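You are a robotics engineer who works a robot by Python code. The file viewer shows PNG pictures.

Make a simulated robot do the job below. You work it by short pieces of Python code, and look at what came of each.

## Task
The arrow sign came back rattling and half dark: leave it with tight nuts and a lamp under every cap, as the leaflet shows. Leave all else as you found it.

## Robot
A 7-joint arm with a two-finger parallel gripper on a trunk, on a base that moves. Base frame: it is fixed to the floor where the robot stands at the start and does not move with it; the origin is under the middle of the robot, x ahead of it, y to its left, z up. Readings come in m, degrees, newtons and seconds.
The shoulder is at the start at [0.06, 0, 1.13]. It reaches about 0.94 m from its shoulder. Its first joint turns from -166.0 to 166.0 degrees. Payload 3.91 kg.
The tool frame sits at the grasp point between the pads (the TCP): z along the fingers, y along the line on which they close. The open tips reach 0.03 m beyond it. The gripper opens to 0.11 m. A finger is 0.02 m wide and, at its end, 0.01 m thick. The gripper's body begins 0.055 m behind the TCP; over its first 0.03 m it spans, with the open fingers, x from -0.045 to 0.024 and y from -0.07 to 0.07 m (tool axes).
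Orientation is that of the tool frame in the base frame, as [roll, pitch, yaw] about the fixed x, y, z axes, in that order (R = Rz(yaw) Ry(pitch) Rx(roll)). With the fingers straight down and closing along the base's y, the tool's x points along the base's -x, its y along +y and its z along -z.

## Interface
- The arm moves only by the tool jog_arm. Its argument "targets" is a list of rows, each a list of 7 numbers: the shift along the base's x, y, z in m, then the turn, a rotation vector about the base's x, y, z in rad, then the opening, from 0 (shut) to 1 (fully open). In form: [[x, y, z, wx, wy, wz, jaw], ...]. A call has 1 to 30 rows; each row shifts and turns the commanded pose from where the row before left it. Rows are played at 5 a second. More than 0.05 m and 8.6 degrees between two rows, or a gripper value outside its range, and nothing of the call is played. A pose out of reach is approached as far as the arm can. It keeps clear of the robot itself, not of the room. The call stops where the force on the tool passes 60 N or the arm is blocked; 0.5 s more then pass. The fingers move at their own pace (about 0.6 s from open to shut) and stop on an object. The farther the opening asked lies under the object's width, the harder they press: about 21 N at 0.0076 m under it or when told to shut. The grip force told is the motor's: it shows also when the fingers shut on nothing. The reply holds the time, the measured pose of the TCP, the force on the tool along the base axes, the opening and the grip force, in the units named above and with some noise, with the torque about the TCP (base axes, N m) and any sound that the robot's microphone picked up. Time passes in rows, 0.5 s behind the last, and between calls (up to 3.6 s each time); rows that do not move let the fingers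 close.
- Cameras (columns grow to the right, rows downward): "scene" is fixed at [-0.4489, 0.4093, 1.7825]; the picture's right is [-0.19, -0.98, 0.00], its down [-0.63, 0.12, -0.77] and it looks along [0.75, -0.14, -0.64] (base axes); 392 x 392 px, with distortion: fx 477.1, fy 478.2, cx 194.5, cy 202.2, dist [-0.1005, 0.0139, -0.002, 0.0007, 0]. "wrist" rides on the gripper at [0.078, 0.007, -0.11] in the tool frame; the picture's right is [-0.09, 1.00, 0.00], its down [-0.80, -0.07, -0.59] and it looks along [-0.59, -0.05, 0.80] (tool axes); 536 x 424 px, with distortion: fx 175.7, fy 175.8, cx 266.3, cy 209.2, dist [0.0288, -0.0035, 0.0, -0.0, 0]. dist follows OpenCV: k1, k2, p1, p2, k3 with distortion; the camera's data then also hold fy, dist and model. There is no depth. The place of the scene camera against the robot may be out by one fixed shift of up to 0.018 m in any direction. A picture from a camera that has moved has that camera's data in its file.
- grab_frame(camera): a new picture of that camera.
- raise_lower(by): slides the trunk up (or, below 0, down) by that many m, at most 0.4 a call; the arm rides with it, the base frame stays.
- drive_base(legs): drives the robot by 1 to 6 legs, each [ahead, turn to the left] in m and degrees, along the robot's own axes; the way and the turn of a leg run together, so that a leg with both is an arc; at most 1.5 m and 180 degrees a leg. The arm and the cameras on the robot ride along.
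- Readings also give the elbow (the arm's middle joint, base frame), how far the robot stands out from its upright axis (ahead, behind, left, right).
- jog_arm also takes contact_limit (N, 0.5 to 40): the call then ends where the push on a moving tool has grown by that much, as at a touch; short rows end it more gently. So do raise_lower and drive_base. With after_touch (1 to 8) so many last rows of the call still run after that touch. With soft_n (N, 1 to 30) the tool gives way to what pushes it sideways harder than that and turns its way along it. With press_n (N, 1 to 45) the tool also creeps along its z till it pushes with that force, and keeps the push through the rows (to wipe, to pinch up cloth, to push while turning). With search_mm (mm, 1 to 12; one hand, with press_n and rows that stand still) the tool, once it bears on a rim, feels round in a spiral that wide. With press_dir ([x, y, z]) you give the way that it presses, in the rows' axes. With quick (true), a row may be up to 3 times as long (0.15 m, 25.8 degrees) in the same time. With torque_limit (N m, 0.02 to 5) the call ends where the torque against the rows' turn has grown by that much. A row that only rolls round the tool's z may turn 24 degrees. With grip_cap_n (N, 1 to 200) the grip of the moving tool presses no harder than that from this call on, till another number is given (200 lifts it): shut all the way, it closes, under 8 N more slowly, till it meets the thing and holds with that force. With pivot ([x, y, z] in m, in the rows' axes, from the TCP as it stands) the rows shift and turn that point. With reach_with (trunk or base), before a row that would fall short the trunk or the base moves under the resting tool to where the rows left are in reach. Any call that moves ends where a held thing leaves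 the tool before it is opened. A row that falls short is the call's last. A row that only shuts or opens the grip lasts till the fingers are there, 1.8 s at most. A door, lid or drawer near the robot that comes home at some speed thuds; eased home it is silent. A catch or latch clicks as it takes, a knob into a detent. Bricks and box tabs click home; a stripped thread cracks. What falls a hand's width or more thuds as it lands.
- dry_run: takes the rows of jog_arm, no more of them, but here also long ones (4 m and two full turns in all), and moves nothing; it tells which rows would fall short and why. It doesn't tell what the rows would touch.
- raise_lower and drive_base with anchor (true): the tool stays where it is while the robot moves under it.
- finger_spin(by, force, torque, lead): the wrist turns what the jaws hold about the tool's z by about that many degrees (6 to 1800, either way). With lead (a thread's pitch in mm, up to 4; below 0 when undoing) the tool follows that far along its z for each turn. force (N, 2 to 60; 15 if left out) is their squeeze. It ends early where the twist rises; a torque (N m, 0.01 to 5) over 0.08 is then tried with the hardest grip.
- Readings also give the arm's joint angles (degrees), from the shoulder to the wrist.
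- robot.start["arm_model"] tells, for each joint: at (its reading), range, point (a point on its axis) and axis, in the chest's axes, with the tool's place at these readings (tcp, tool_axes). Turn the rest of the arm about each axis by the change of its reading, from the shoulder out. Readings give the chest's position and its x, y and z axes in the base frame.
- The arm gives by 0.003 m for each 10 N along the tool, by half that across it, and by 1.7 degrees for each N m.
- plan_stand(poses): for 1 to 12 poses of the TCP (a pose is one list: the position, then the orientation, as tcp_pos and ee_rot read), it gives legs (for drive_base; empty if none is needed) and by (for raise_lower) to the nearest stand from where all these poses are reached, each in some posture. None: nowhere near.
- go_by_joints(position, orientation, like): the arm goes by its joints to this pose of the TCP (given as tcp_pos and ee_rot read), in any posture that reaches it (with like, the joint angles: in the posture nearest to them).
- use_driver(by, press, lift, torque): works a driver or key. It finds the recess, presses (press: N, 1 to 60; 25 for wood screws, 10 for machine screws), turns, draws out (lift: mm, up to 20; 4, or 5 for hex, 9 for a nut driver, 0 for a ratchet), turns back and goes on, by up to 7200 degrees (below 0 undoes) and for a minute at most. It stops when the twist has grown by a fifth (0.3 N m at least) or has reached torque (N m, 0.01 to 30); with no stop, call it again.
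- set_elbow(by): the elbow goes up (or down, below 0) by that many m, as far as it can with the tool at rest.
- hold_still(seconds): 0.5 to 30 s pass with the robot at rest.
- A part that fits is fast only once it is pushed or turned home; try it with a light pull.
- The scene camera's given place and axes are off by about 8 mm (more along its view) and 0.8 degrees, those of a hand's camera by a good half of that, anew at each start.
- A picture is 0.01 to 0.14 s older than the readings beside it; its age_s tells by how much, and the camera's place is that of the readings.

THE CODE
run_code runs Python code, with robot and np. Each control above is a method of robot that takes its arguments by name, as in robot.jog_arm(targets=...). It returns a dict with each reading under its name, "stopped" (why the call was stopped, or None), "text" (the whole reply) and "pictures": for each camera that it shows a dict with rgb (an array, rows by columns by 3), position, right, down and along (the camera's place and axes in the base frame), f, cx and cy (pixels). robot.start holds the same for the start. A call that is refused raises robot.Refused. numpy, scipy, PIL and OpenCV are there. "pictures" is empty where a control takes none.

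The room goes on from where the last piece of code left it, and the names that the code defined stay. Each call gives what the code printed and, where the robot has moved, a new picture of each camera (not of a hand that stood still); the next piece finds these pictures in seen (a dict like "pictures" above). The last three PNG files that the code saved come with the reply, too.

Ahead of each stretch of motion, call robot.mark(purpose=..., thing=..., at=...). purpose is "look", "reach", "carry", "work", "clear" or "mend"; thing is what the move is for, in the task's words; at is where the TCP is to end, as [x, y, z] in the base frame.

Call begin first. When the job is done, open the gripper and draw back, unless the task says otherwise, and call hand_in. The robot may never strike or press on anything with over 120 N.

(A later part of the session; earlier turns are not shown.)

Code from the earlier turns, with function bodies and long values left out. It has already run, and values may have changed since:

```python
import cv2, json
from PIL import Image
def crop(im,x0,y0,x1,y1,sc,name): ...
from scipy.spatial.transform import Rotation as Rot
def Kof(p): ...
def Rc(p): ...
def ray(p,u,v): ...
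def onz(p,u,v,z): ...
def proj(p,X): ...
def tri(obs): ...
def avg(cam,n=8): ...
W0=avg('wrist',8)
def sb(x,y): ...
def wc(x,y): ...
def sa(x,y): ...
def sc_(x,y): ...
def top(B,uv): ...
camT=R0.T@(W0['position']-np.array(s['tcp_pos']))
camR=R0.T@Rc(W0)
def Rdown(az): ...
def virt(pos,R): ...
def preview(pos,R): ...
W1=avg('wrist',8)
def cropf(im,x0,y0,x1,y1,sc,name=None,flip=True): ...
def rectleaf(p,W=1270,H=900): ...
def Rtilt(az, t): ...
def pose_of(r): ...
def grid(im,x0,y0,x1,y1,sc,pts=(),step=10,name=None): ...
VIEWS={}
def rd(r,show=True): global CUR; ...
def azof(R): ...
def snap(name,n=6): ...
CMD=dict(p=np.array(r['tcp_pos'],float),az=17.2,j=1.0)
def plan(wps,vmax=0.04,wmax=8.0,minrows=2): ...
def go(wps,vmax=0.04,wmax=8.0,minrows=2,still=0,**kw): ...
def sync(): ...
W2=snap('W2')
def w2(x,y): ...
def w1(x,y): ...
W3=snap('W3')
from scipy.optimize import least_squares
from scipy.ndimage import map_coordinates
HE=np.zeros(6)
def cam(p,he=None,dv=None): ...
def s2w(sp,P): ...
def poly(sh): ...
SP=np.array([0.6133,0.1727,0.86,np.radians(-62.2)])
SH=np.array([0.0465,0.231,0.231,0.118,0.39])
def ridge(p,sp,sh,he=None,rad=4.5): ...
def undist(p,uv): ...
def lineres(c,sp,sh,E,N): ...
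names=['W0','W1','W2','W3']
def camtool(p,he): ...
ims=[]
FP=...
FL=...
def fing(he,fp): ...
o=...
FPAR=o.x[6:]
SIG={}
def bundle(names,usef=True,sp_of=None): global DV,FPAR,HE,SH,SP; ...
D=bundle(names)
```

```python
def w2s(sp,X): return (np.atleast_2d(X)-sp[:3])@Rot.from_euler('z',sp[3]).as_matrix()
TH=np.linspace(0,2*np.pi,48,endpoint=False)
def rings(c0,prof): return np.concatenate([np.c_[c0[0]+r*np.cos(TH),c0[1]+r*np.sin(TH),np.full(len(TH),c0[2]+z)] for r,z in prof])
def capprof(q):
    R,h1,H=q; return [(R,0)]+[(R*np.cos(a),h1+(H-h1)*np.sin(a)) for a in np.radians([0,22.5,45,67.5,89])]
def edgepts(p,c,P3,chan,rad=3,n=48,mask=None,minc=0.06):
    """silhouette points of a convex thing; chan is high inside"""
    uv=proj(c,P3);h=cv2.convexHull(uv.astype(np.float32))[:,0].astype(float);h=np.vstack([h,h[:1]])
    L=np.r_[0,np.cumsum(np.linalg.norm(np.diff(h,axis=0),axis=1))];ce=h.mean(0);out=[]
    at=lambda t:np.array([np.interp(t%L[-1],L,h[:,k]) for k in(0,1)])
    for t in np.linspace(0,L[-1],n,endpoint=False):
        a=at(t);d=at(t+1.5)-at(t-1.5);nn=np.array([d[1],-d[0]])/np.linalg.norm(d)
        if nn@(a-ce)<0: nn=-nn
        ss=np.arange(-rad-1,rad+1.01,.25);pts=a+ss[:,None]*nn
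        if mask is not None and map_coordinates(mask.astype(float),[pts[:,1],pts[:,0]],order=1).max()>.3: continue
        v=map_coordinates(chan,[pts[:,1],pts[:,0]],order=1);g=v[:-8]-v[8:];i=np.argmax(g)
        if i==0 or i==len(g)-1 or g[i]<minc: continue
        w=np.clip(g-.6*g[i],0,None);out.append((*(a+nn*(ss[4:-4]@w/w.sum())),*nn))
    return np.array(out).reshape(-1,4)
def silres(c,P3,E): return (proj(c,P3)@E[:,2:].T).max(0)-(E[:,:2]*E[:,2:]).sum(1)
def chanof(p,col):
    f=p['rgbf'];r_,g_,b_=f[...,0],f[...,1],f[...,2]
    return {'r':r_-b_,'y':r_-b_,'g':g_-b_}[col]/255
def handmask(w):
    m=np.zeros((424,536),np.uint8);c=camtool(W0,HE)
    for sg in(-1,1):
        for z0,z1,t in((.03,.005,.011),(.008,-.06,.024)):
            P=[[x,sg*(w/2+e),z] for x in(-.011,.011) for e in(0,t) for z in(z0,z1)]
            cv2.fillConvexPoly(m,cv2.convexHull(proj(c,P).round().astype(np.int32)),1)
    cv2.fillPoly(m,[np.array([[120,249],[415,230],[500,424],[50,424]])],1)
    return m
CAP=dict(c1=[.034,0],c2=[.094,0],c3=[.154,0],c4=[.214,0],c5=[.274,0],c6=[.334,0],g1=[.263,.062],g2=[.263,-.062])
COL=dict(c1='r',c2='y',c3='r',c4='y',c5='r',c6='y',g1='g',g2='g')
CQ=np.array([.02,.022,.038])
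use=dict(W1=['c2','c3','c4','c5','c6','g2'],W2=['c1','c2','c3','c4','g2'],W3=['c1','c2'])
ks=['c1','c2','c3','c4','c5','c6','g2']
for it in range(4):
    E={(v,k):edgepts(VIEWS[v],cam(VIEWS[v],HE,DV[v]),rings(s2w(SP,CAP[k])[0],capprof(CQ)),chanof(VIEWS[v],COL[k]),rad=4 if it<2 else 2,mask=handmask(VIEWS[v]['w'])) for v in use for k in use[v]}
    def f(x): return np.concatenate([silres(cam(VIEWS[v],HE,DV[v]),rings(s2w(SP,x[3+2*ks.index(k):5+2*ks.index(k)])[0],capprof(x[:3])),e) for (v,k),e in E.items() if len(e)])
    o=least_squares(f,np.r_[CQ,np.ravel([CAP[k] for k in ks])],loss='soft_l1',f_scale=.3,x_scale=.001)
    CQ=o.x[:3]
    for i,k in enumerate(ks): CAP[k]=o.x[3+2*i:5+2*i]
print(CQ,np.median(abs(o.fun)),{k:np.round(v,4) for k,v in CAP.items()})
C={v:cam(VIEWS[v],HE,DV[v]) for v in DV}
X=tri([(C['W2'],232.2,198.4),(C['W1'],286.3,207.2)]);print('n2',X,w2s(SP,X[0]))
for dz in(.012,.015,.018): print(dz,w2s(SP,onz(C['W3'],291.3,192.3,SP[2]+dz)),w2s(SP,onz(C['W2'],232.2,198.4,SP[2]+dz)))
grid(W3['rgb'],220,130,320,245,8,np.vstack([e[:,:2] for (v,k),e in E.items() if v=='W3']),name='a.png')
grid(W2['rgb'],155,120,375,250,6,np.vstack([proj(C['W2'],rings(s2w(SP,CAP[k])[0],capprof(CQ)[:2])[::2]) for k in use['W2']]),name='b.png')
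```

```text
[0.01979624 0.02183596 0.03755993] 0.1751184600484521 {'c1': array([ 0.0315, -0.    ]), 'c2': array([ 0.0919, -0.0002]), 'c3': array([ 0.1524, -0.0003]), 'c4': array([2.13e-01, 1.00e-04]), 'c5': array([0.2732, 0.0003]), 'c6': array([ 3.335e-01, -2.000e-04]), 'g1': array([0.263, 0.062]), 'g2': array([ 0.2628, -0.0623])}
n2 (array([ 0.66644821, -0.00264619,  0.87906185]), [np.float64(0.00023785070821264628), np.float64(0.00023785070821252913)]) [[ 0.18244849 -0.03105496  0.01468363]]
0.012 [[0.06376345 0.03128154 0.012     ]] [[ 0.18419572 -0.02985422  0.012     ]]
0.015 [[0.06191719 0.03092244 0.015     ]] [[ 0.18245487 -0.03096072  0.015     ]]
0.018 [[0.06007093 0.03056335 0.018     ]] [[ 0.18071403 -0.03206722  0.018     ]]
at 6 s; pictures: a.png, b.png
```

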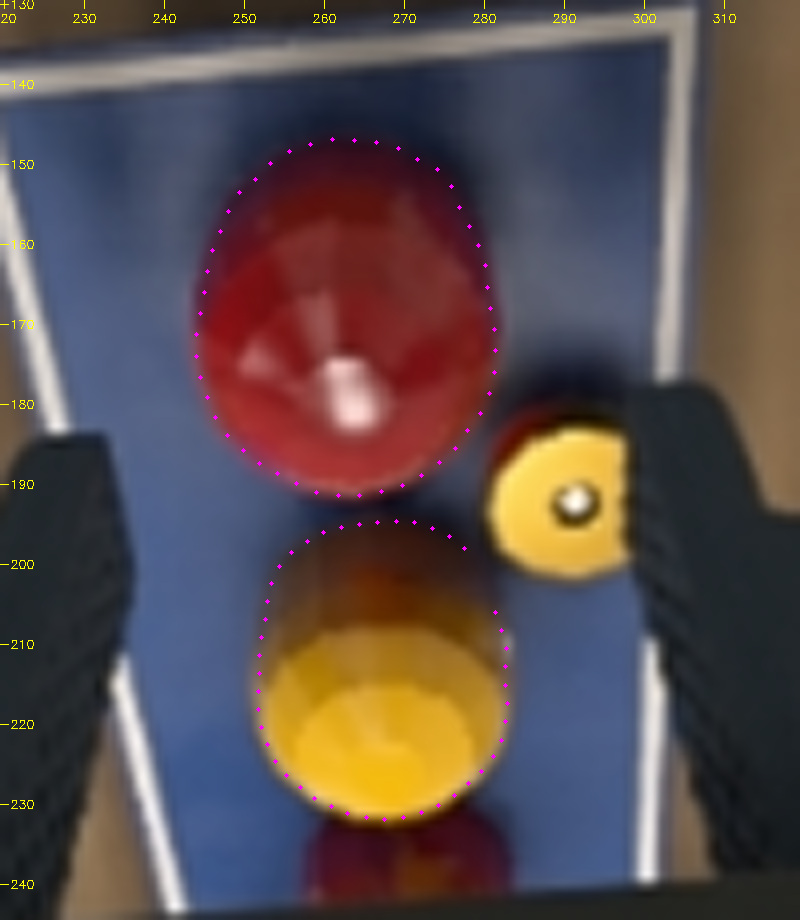

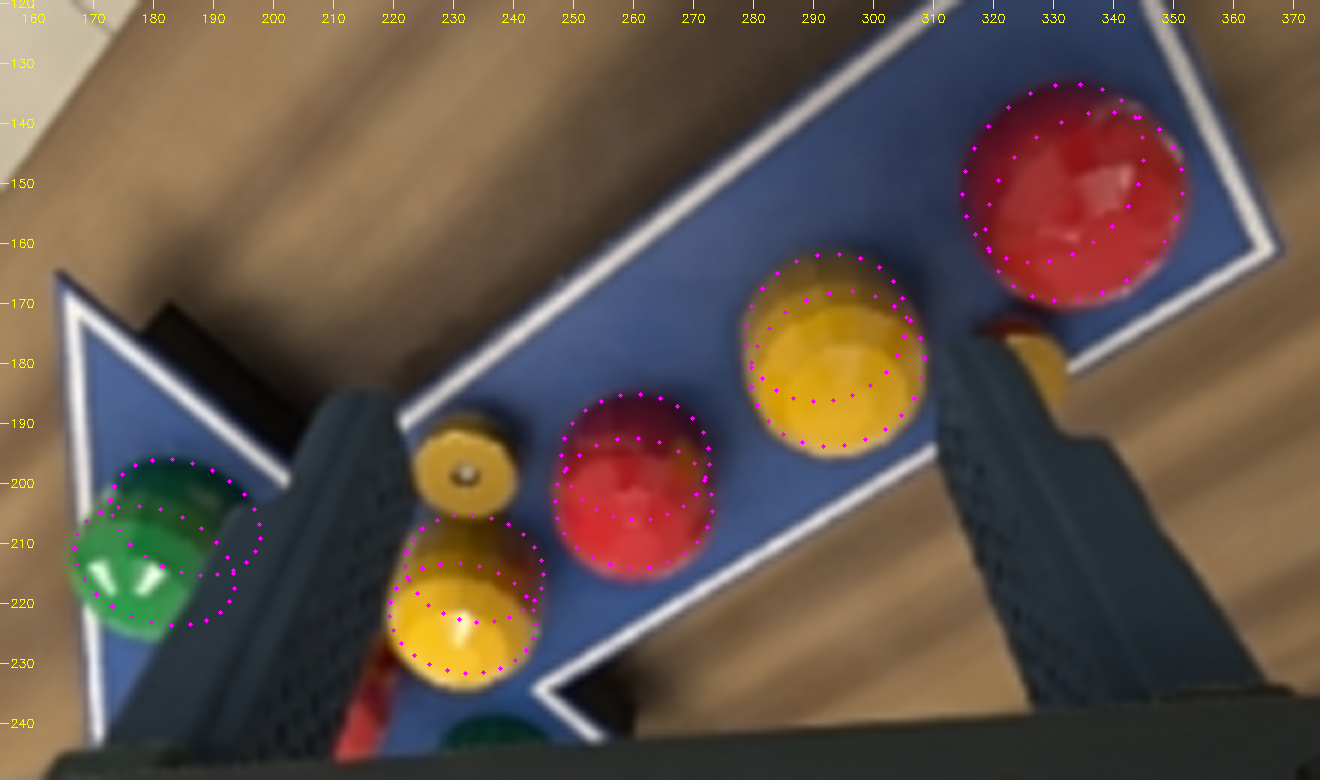

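```python
for dz in(.02,.022,.024,.026): print(dz,w2s(SP,onz(C['W3'],267,207.5,SP[2]+dz))[0,0]-CAP['c2'][0])
def here():
    p=robot.grab_frame(camera='wrist')['pictures']['wrist'];M=Rc(p)@camR.T
    return p['position']-M@camT,M
def resync():
    t,M=here();a=azof(M);a+=360*round((CMD['az']-a)/360);CMD.update(p=t,az=a)
def capxyz(k,h): return s2w(SP,[*CAP[k],h])[0]
NUT=dict(n1=[.0618,.031],n2=[.1825,-.031])
resync()
T=capxyz('c1',0.017+0.03);print(T)
robot.mark(purpose="reach",thing="red cap at the tail",at=T.tolist())
go([(T+[0,0,.018],None,0.052),(T,None,0.05)],vmax=0.015)
W4=snap('W4');print(W4['t'])
grid(W4['rgb'],200,130,330,245,8,name='a.png')
```

```text
0.02 -0.013980162540901384
0.022 -0.01542988840412482
0.024 -0.016879614267348228
0.026 -0.018329340130571622
[0.62389042 0.14550808 0.91137823]
t 7.3 p [0.6223, 0.1449, 0.9108] rot [-179.9, -0.1, 118.1] az -61.9 F [0.6, -0.5, 0.4] M [0.02, -0.01, -0.01] w 0.0505 0.0 q7 61.8 stop None []
[0.62374984 0.14577696 0.91227207]
at 7 s; pictures: scene, wrist, a.png
```

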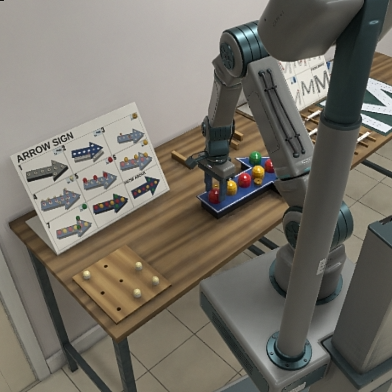

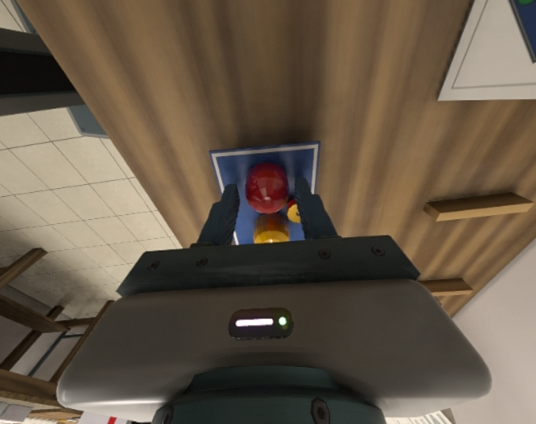

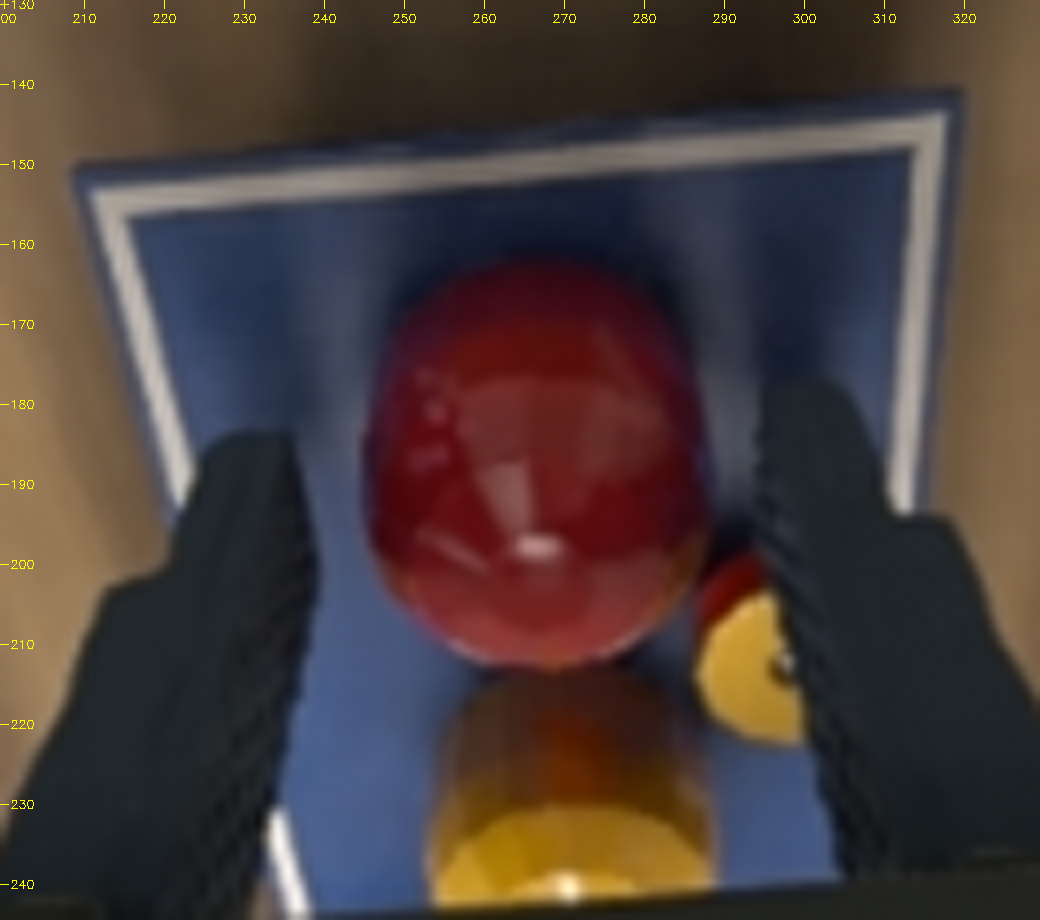

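```python
names.append('W4');D=bundle(names)
print(capxyz('c1',.047),W4['t'])
robot.mark(purpose="work",thing="red cap at the tail",at=T.tolist())
def grip(w,**kw):
    CMD['j']=w/0.11
    return rd(robot.jog_arm(targets=[[0,0,0,0,0,0,w/0.11]],**kw))
grip(0.03)
r=rd(robot.jog_arm(targets=[[0,0,0,0,0,np.radians(3),CMD['j']]]*4,torque_limit=0.5))
resync();W5=snap('W5');print(W5['t'])
grid(W5['rgb'],200,130,330,245,8,proj(cam(W5),s2w(SP,poly(SH)[[0,6]])),name='a.png')
```

```text
HE mm [ 4.78  0.66 -2.11] deg [-0.34 -0.29  0.3 ] sd [0.62 0.31 1.01] [0.08 0.11 0.13]
SP [0.6098 0.1733 0.8644] -62.37 [0.42 0.46 0.87] SH [0.0467 0.2309 0.2309 0.1185 0.3927] [0.0094 0.03   0.0013]
W0 32 0.034 [-0.09 -0.09 -0.19] [-0.06  0.05 -0.01]
W1 157 0.034 [0.36 0.22 0.14] [ 0.02 -0.01 -0.05]
W2 158 0.025 [-0.37 -0.58 -0.23] [-0.05  0.03  0.11]
W3 69 0.057 [0.42 0.45 0.49] [ 0.01 -0.04 -0.04]
W4 43 0.061 [-0.4  -0.13 -0.35] [ 0.    0.01 -0.03]
[0.62434041 0.14542613 0.91136122] [0.62374984 0.14577696 0.91227207]
t 7.9 p [0.6226, 0.1451, 0.9108] rot [180.0, -0.1, 118.1] az -61.9 F [1.7, 0.7, 0.6] M [0.0, 0.0, 0.0] w 0.0412 21.4 q7 61.8 stop None ['mean force: [0.35, 0.42, 0.27]']
t 9.5 p [0.6214, 0.1473, 0.9121] rot [-179.9, 0.0, 130.3] az -49.7 F [0.1, -1.1, -0.7] M [-0.03, 0.02, 0.0] w 0.0408 21.1 q7 53.4 stop None ['heard: pop']
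[0.62313804 0.14726505 0.91361157]
at 10 s; pictures: scene, wrist, a.png
```

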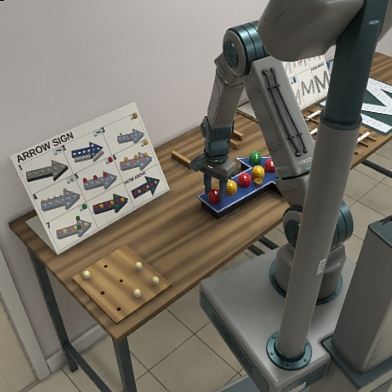

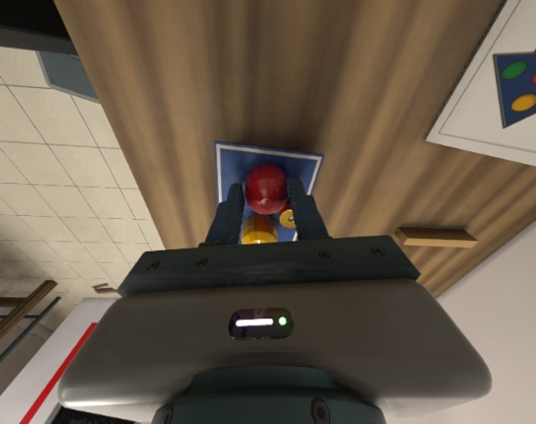

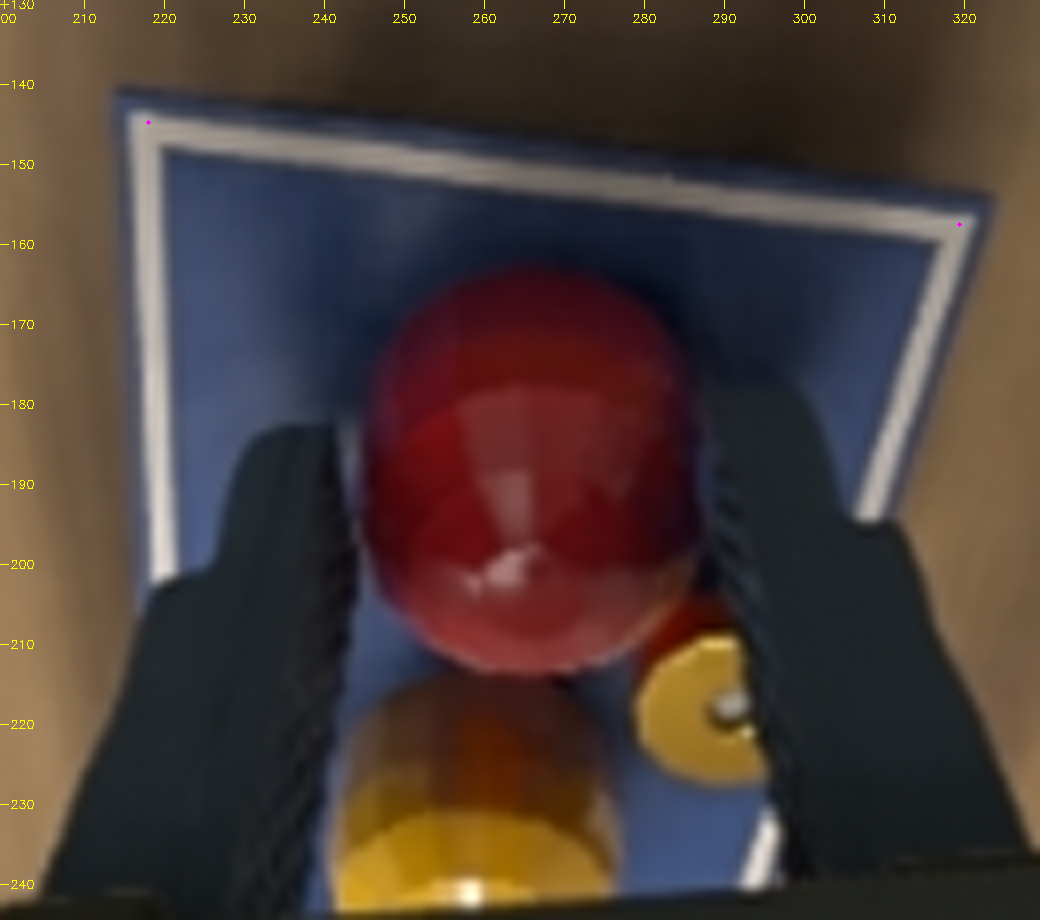

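```python
robot.mark(purpose="work",thing="red cap at the tail",at=(CMD['p']+[0,0,.012]).tolist())
r=rd(robot.jog_arm(targets=[[0,0,0.004,0,0,0,CMD['j']]]*3,contact_limit=4))
resync();W6=snap('W6');print(W6['t'])
grid(W6['rgb'],200,120,330,245,8,proj(cam(W6),s2w(SP,poly(SH)[[0,6]])),name='a.png')
```

```text
t 10.5 p [0.6246, 0.1464, 0.9234] rot [179.9, 0.1, 130.2] az -49.8 F [0.0, -0.4, 0.2] M [0.01, 0.03, 0.01] w 0.0408 21.3 q7 53.6 stop None []
[0.62423045 0.14606995 0.92490514]
at 11 s; pictures: scene, wrist, a.png
```

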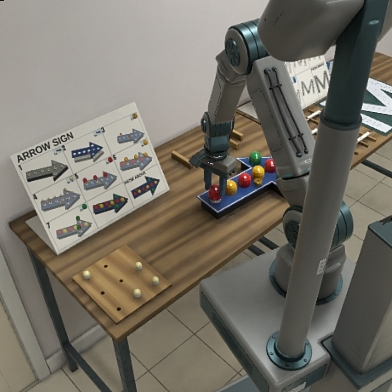

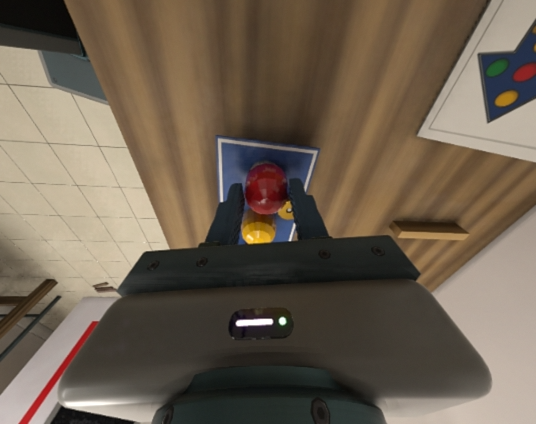

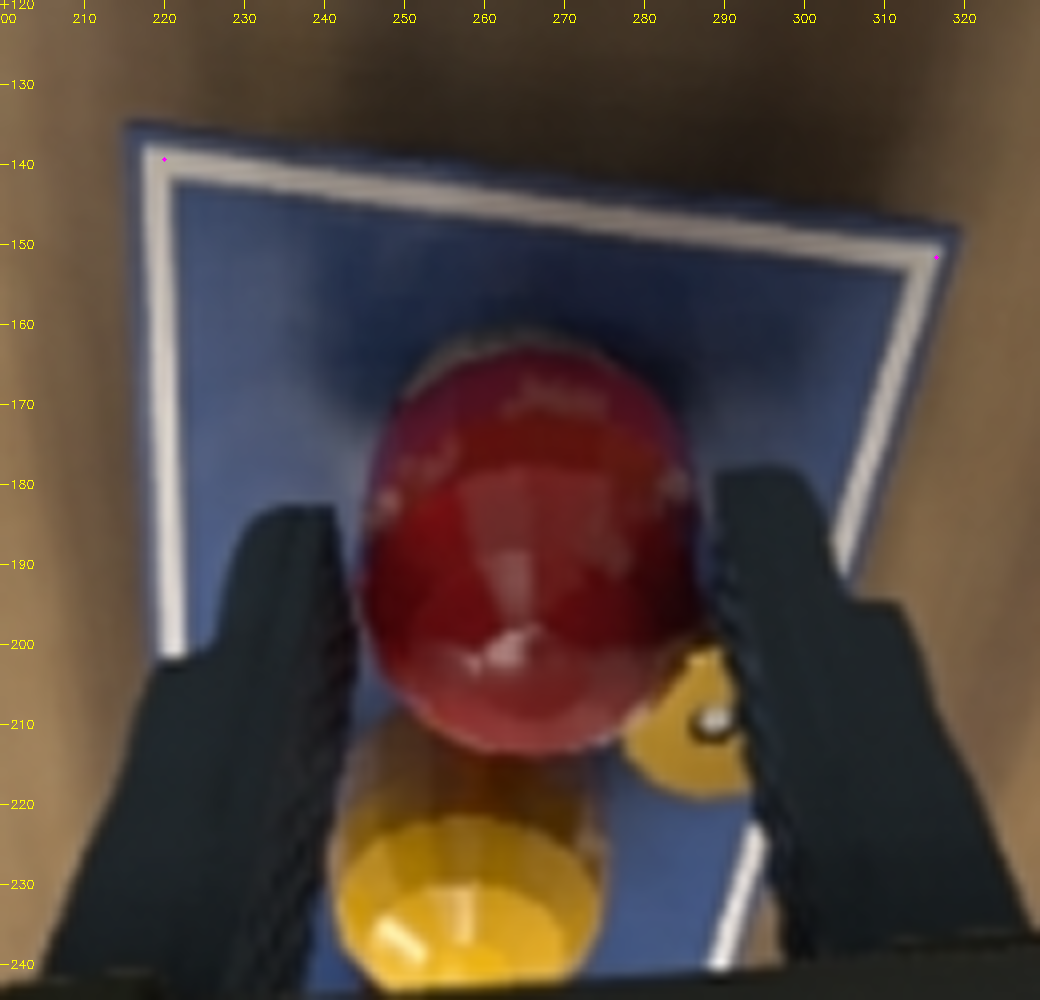

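```python
def sub(p,u,v,w=4):
    g=p['rgbf'].mean(2).astype(np.float32);c=np.array([[[u,v]]],np.float32)
    cv2.cornerSubPix(g,c,(w,w),(-1,-1),(3,50,1e-3));return c[0,0]
ob=[(cam(VIEWS[k]),*sub(VIEWS[k],u,v)) for k,u,v in [('W2',391,196),('W3',411.5,94),('W4',438,100),('W5',426,140),('W6',417,135)]]
print([o[1:] for o in ob],tri(ob))
```

```text
[(np.float32(389.63315), np.float32(196.24341)), (np.float32(409.62665), np.float32(93.52784)), (np.float32(436.9198), np.float32(100.04678)), (np.float32(424.88705), np.float32(139.80325)), (np.float32(416.50552), np.float32(135.3119))] (array([0.74677893, 0.26659799, 0.82778285]), [np.float64(0.0012985511728784444), np.float64(0.001251304953363437), np.float64(0.0005850453842130321), np.float64(0.0005660473146614977), np.float64(0.0006520833219096138)])
at 11 s; pictures: none, as the robot has not moved
```

```python
PARK={}
pk=s2w(SP,[.02,-.105,0])[0];p0=CMD['p'].copy()
robot.mark(purpose="carry",thing="red cap at the tail",at=[pk[0],pk[1],0.877])
go([([p0[0],p0[1],0.955],None,None),([*(p0[:2]*.75+pk[:2]*.25),0.96],-54,None),([*(p0[:2]*.1+pk[:2]*.9),0.935],-62,None),([pk[0],pk[1],0.905],-62,None),([pk[0],pk[1],0.887],-62,None)],vmax=0.03)
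r=rd(robot.jog_arm(targets=[[0,0,-0.003,0,0,0,CMD['j']]]*6,contact_limit=2.5))
resync();W7=snap('W7');print(W7['t'])
grid(W7['rgb'],230,110,430,250,6,name='a.png')
S=avg('scene',6);grid(S['rgb'],185,150,285,230,10,name='b.png')
```

```text
t 12.4 p [0.5248, 0.1084, 0.8875] rot [179.9, 0.0, 118.1] az -61.9 F [0.2, 0.5, -0.1] M [0.03, 0.0, 0.02] w 0.0408 21.2 q7 55.3 stop None []
t 13.9 p [0.525, 0.1079, 0.8678] rot [-180.0, -0.1, 118.1] az -61.9 F [0.3, 0.2, -0.8] M [0.0, 0.0, 0.0] w 0.0408 20.9 q7 54.3 stop None []
[0.52589404 0.10679639 0.86827473]
at 14 s; pictures: scene, wrist, a.png, b.png
```

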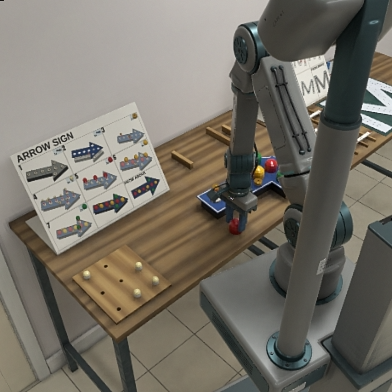

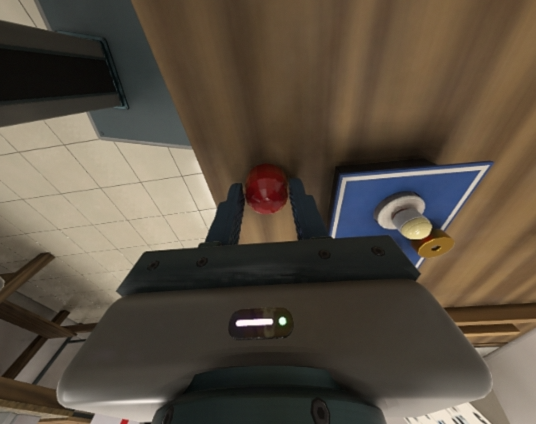

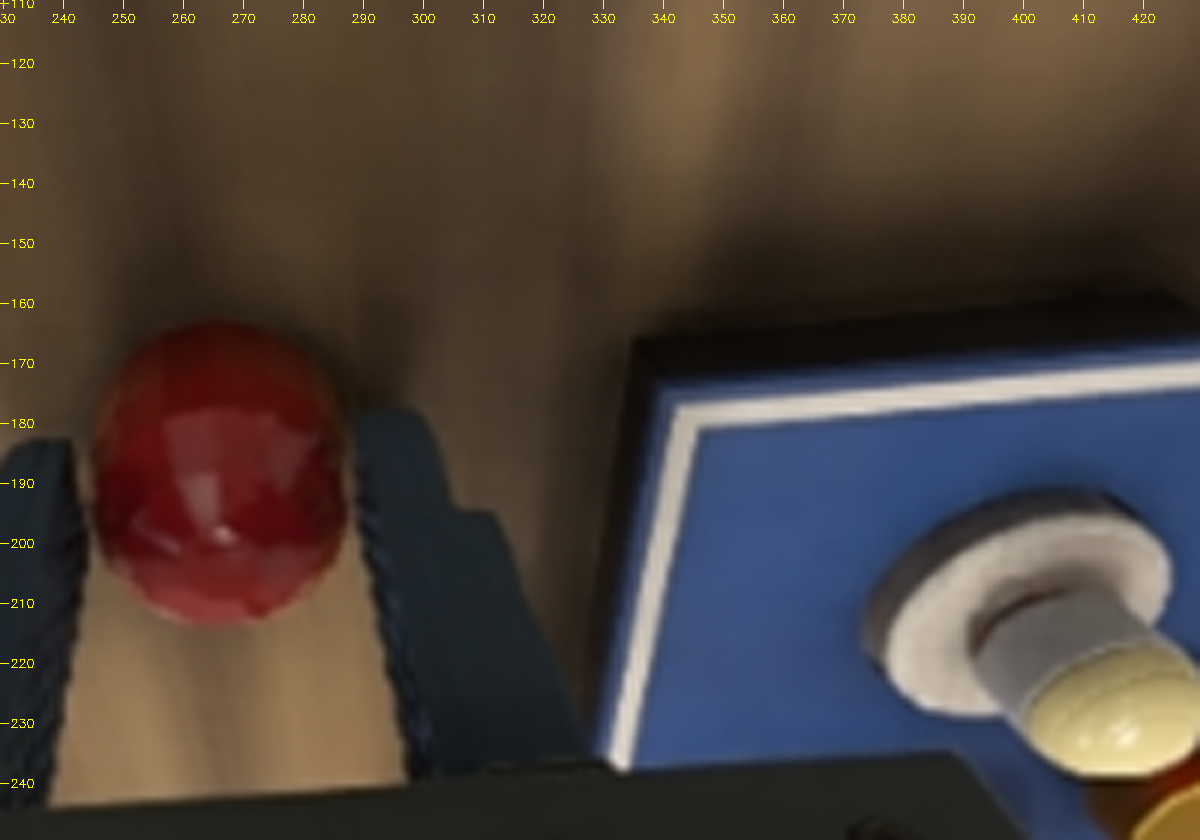

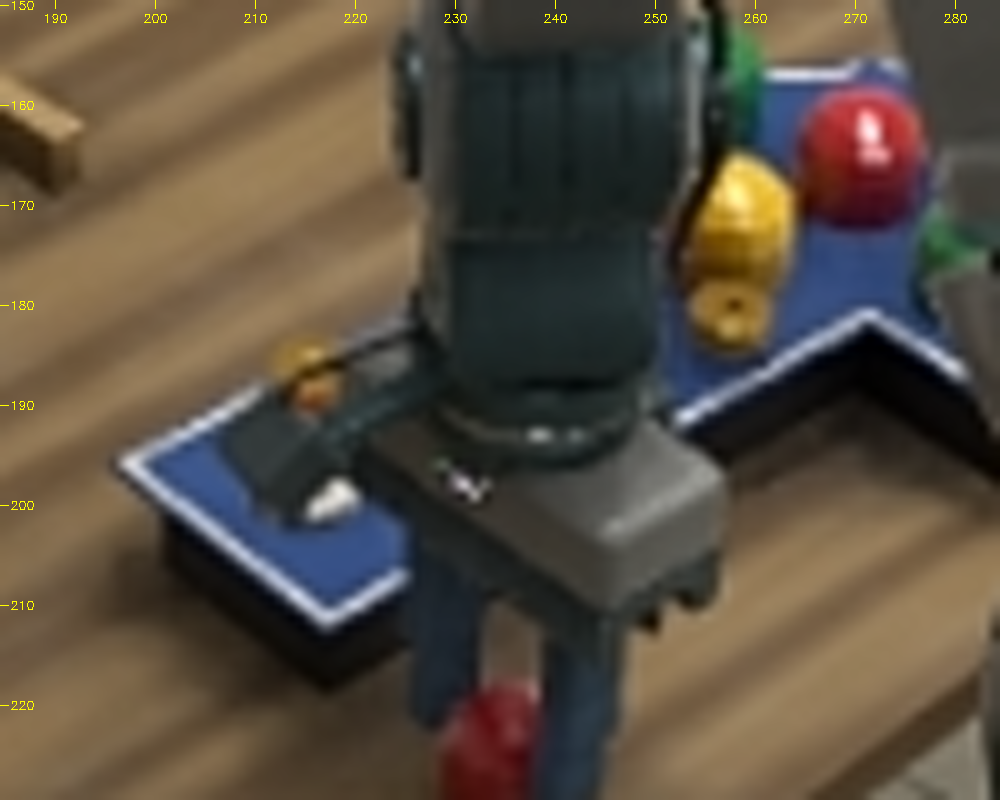

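```python
c7=cam(W7)
X=tri([(c7,335.5,166),(cam(W0,HE,DV['W0']),*wc(208,127)),(cam(W1),*w1(1130,55))]);print(X,w2s(SP,X[0]))
X=tri([(c7,335.5,166),(cam(W1),*w1(1130,55))]);print(X,w2s(SP,X[0]))
print(proj(c7,s2w(SP,poly(SH)[[0,6]])))
grid(W7['rgb'],360,150,500,270,9,proj(c7,s2w(SP,poly(SH)[[0,6]])),name='a.png')
```

```text
(array([0.57887935, 0.1476852 , 0.82505467]), [np.float64(0.00017020666772454374), np.float64(0.0004981759786572128), np.float64(0.0004761668182162242)]) [[ 0.0083759  -0.03924172 -0.03930655]]
(array([0.57863565, 0.14782801, 0.82506715]), [np.float64(0.0002445773804400454), np.float64(0.0002445773804398248)]) [[ 0.00813635 -0.03939139 -0.03929407]]
[[344.10126289 177.9129027 ]
 [485.99738217 165.90097176]]
at 14 s; pictures: a.png
```

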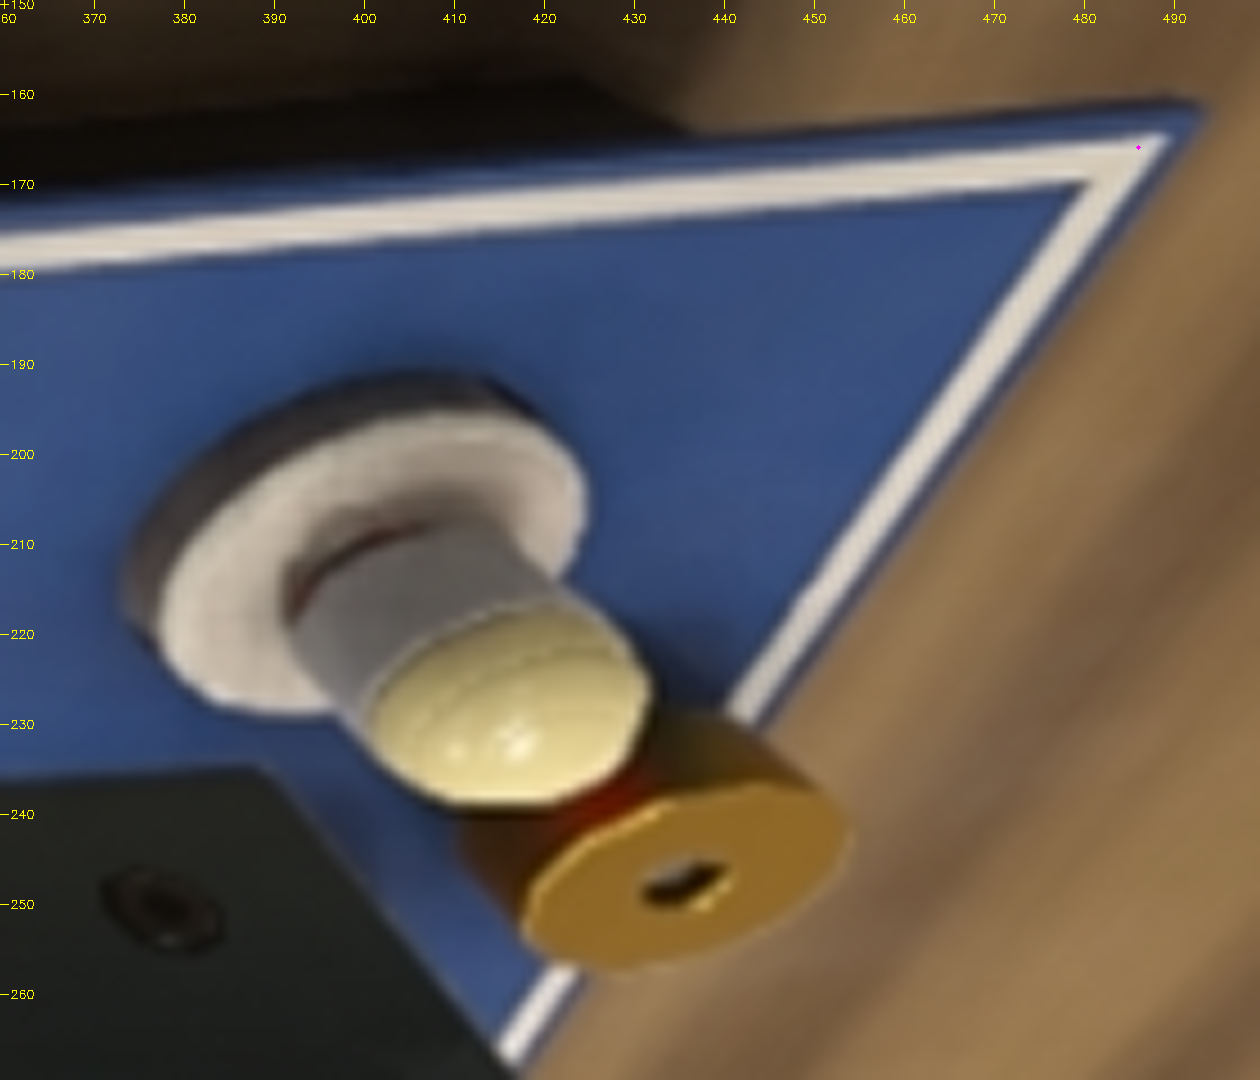

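```python
r=rd(robot.jog_arm(targets=[[0,0,-0.002,0,0,0,CMD['j']]]*5,contact_limit=2.5))
resync();W8=snap('W8');print(W8['t'])
grid(W8['rgb'],220,140,350,250,8,name='a.png')
```

```text
t 14.8 p [0.5252, 0.1081, 0.8678] rot [179.9, -0.1, 118.1] az -61.9 F [0.7, 0.1, 1.1] M [0.03, 0.02, 0.01] w 0.0408 20.7 q7 54.3 stop stopped in row 2: the force on the tool changed by as much as was asked; the commanded pose now lies on the row's line, as far along as the tool got ["stopped in row 2: the force on the tool changed by as much as was asked; the commanded pose now lies on the row's line, as far along as the tool got"]
[0.52613171 0.10698891 0.86831854]
at 15 s; pictures: scene, wrist, a.png
```

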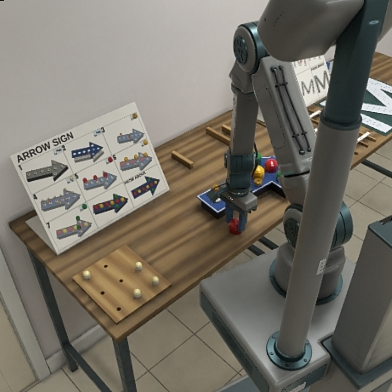

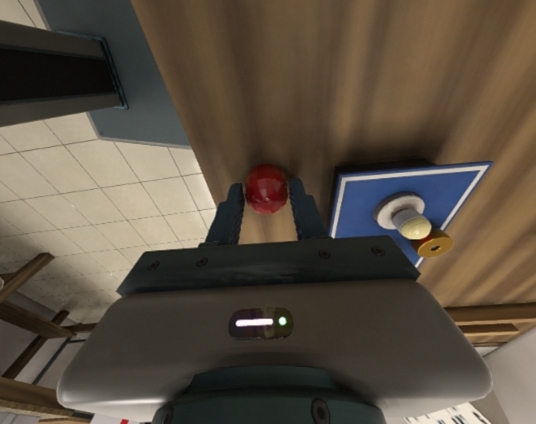

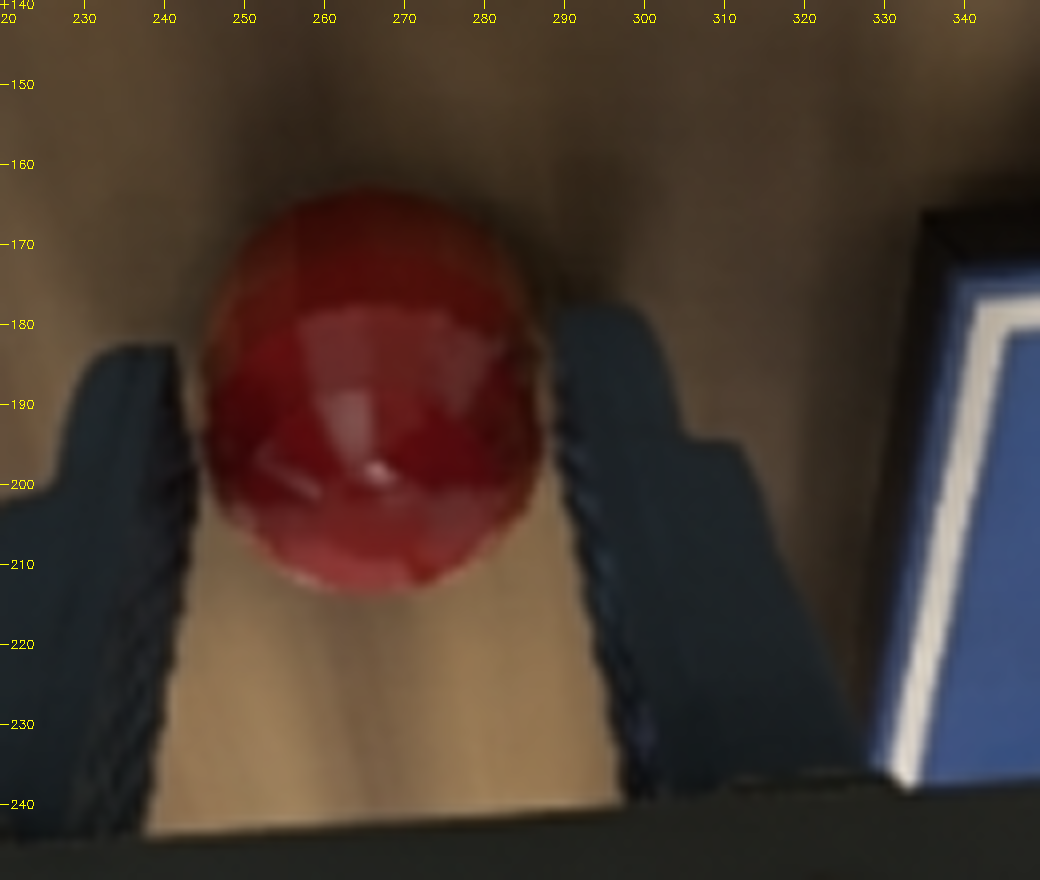

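```python
PARK['c1']=W8['t'].copy()
ZG=0.9118
def hop(T,az,w,ztop,wopen=None,vmax=0.035,lift=None):
    """up, over and down in one pass, with rounded corners"""
    p0=CMD['p'].copy();T=np.array(T,float);d=T[:2]-p0[:2];L=np.linalg.norm(d);f=min(.3,.02/max(L,1e-6));a0=CMD['az']
    wps=[([*p0[:2],max(p0[2],ztop-.004)],None,wopen),([*(p0[:2]+d*f),ztop+.006],a0+(az-a0)*f,wopen),
         ([*(T[:2]-d*f),ztop+.006],az-(az-a0)*f,w),([*T[:2],max(T[2],ztop-.004)],az,w),(T,az,w)]
    if p0[2]>=ztop-.004: wps=wps[1:]
    return wps
def pts_rows(wps,vmax=0.035,wmax=8):
    """rows that pass through every waypoint"""
    cur=np.r_[CMD['p'],CMD['az'],CMD['j']];rows=[]
    for p,az,w in wps:
        nx=np.r_[cur[:3] if p is None else p,cur[3] if az is None else az,cur[4] if w is None else w/0.11];d=nx-cur
        n=int(np.ceil(max(np.linalg.norm(d[:3])/vmax,abs(d[3])/(wmax if np.linalg.norm(d[:3])>1e-6 else 20))-1e-9))
        if n==0 and abs(d[4])>1e-6: n=1
        for i in range(n): rows.append([*map(float,d[:3]/n),0.,0.,float(np.radians(d[3]/n)),float(np.clip(cur[4]+d[4]*(i+1)/n,0,1))])
        cur=nx
    return rows,cur
def run(wps,vmax=0.035,wmax=8,still=0,**kw):
    rows,q=pts_rows(wps,vmax,wmax);rows+=[[0,0,0,0,0,0,rows[-1][6]]]*still
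    for i in range(0,len(rows),30):
        r=rd(robot.jog_arm(targets=rows[i:i+30],**kw))
        if r['stopped']: break
    CMD.update(p=q[:3].copy(),az=q[3],j=q[4])
    if r['stopped']: resync()
    return r
def capT(k): T=capxyz(k,0);T[2]=ZG;return T
robot.mark(purpose="clear",thing="red cap at the tail",at=(CMD['p']+[0,0,.07]).tolist())
grip(0.053)
T=capT('c2')
robot.mark(purpose="reach",thing="yellow cap next to the tail",at=T.tolist())
w=hop(T,-66,0.052,0.945);w.insert(-1,(T+[0,0,.008],None,None))
run(w)
W9=snap('W9');print(W9['t']-T)
grid(W9['rgb'],190,70,340,245,6,name='a.png')
```

```text
t 15.6 p [0.5252, 0.1082, 0.8677] rot [179.9, 0.0, 117.8] az -62.2 F [0.0, 0.3, -0.9] M [-0.01, 0.0, 0.0] w 0.0529 0.1 q7 54.5 stop None ['mean force: [0.0, -0.3, 0.61]']
t 18.0 p [0.6522, 0.0924, 0.9105] rot [-179.9, -0.2, 113.7] az -66.3 F [1.2, -0.8, 0.3] M [0.02, 0.0, -0.02] w 0.0529 0.1 q7 57.4 stop None []
[-0.00094171  0.00098185 -0.00081452]
at 18 s; pictures: scene, wrist, a.png
```

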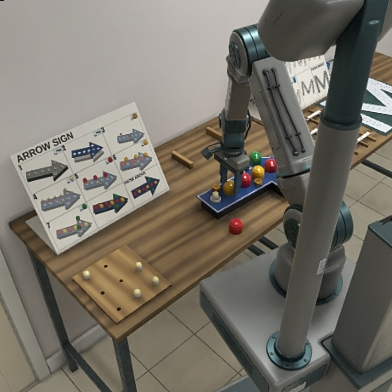

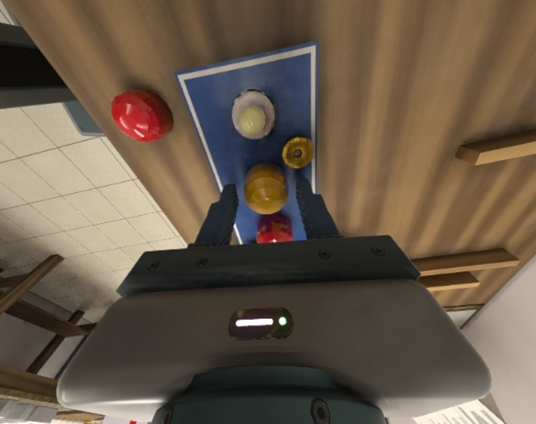

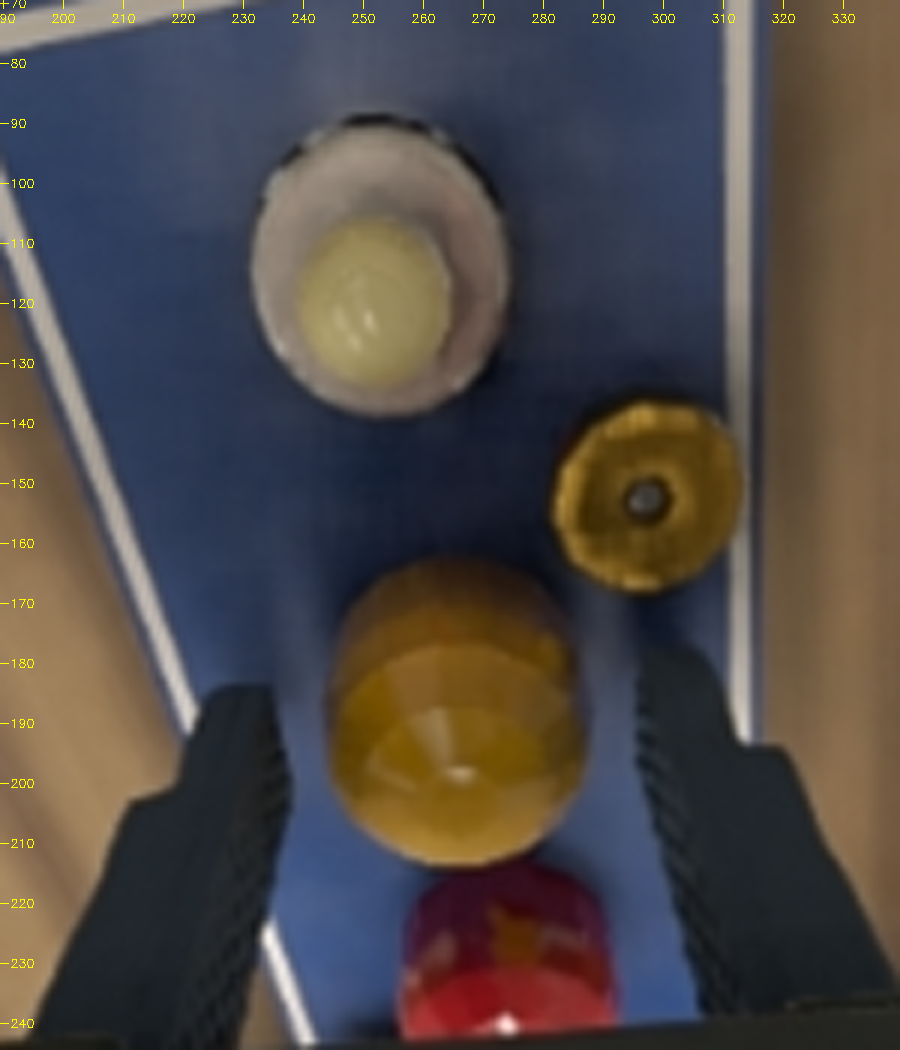

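```python
def pullcap(name):
    resync()
    robot.mark(purpose="work",thing=name,at=(CMD['p']+[0,0,.012]).tolist())
    grip(0.03);j=CMD['j']
    r=rd(robot.jog_arm(targets=[[0,0,0,0,0,np.radians(4),j]]*2+[[0,0,.001,0,0,np.radians(4),j]]+[[0,0,0.004,0,0,0,j]]*2,contact_limit=10))
    resync();return r
pullcap("yellow cap next to the tail")
W10=snap('W10')
grid(W10['rgb'],190,70,340,245,6,proj(cam(W10),s2w(SP,np.linspace(poly(SH)[5],poly(SH)[6],30))),name='a.png')
```

```text
t 18.6 p [0.6517, 0.0924, 0.91] rot [-179.9, -0.2, 113.7] az -66.3 F [-0.2, 0.0, -0.4] M [-0.02, 0.0, 0.03] w 0.0409 20.6 q7 57.4 stop None ['mean force: [-0.15, -0.14, 0.36]']
t 20.0 p [0.6501, 0.0924, 0.9177] rot [-179.8, -0.2, 125.8] az -54.2 F [-0.2, -0.3, -1.0] M [0.0, 0.05, 0.01] w 0.0411 20.9 q7 48.7 stop None ['heard: pop']
at 20 s; pictures: scene, wrist, a.png
```

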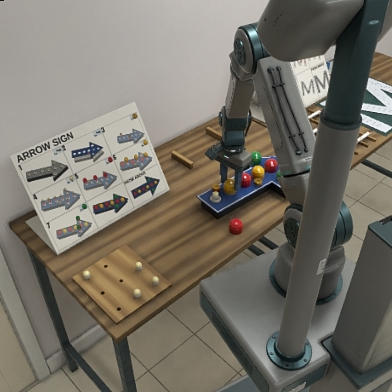

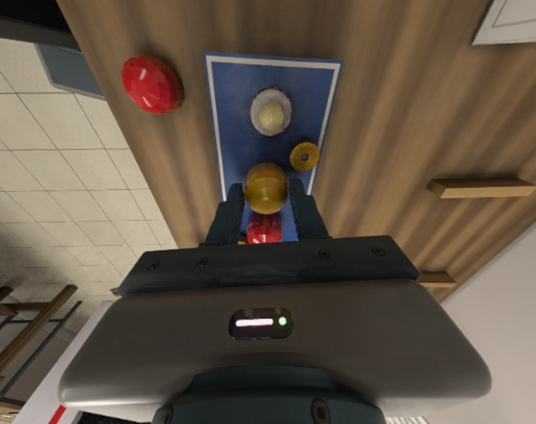

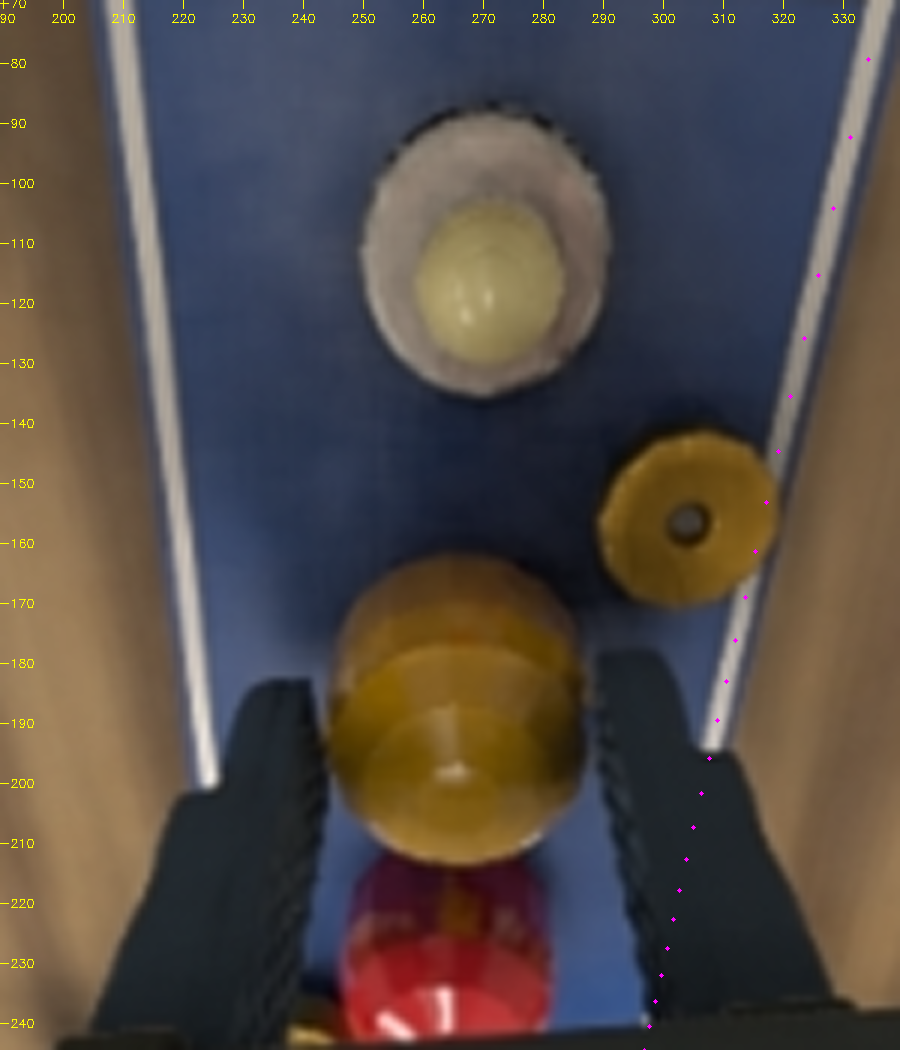

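```python
def parkcap(k,name,xy,az=-62,ztop=0.953):
    pk=s2w(SP,[*xy,0])[0];pk[2]=0.873
    robot.mark(purpose="carry",thing=name,at=[pk[0],pk[1],0.868])
    run(hop(pk,az,None,ztop))
    r=rd(robot.jog_arm(targets=[[0,0,-0.003,0,0,0,CMD['j']]]*4,contact_limit=2.5))
    resync();p=snap('park_'+k);PARK[k]=p['t'].copy();return p
p=parkcap('c2',"yellow cap next to the tail",(.08,-.105))
grid(p['rgb'],320,60,536,270,5,name='a.png')
```

```text
t 22.1 p [0.5537, 0.0555, 0.8692] rot [-179.8, 0.0, 118.0] az -62.0 F [0.8, 0.3, -0.4] M [-0.01, 0.01, -0.04] w 0.0411 20.7 q7 45.3 stop None []
t 23.1 p [0.5543, 0.053, 0.8657] rot [-179.8, 0.0, 118.0] az -62.0 F [1.0, -0.6, 1.4] M [-0.03, 0.04, 0.0] w 0.0411 21.1 q7 45.0 stop stopped in row 3: the force on the tool changed by as much as was asked; the commanded pose now lies on the row's line, as far along as the tool got ["stopped in row 3: the force on the tool changed by as much as was asked; the commanded pose now lies on the row's line, as far along as the tool got"]
at 23 s; pictures: scene, wrist, a.png
```

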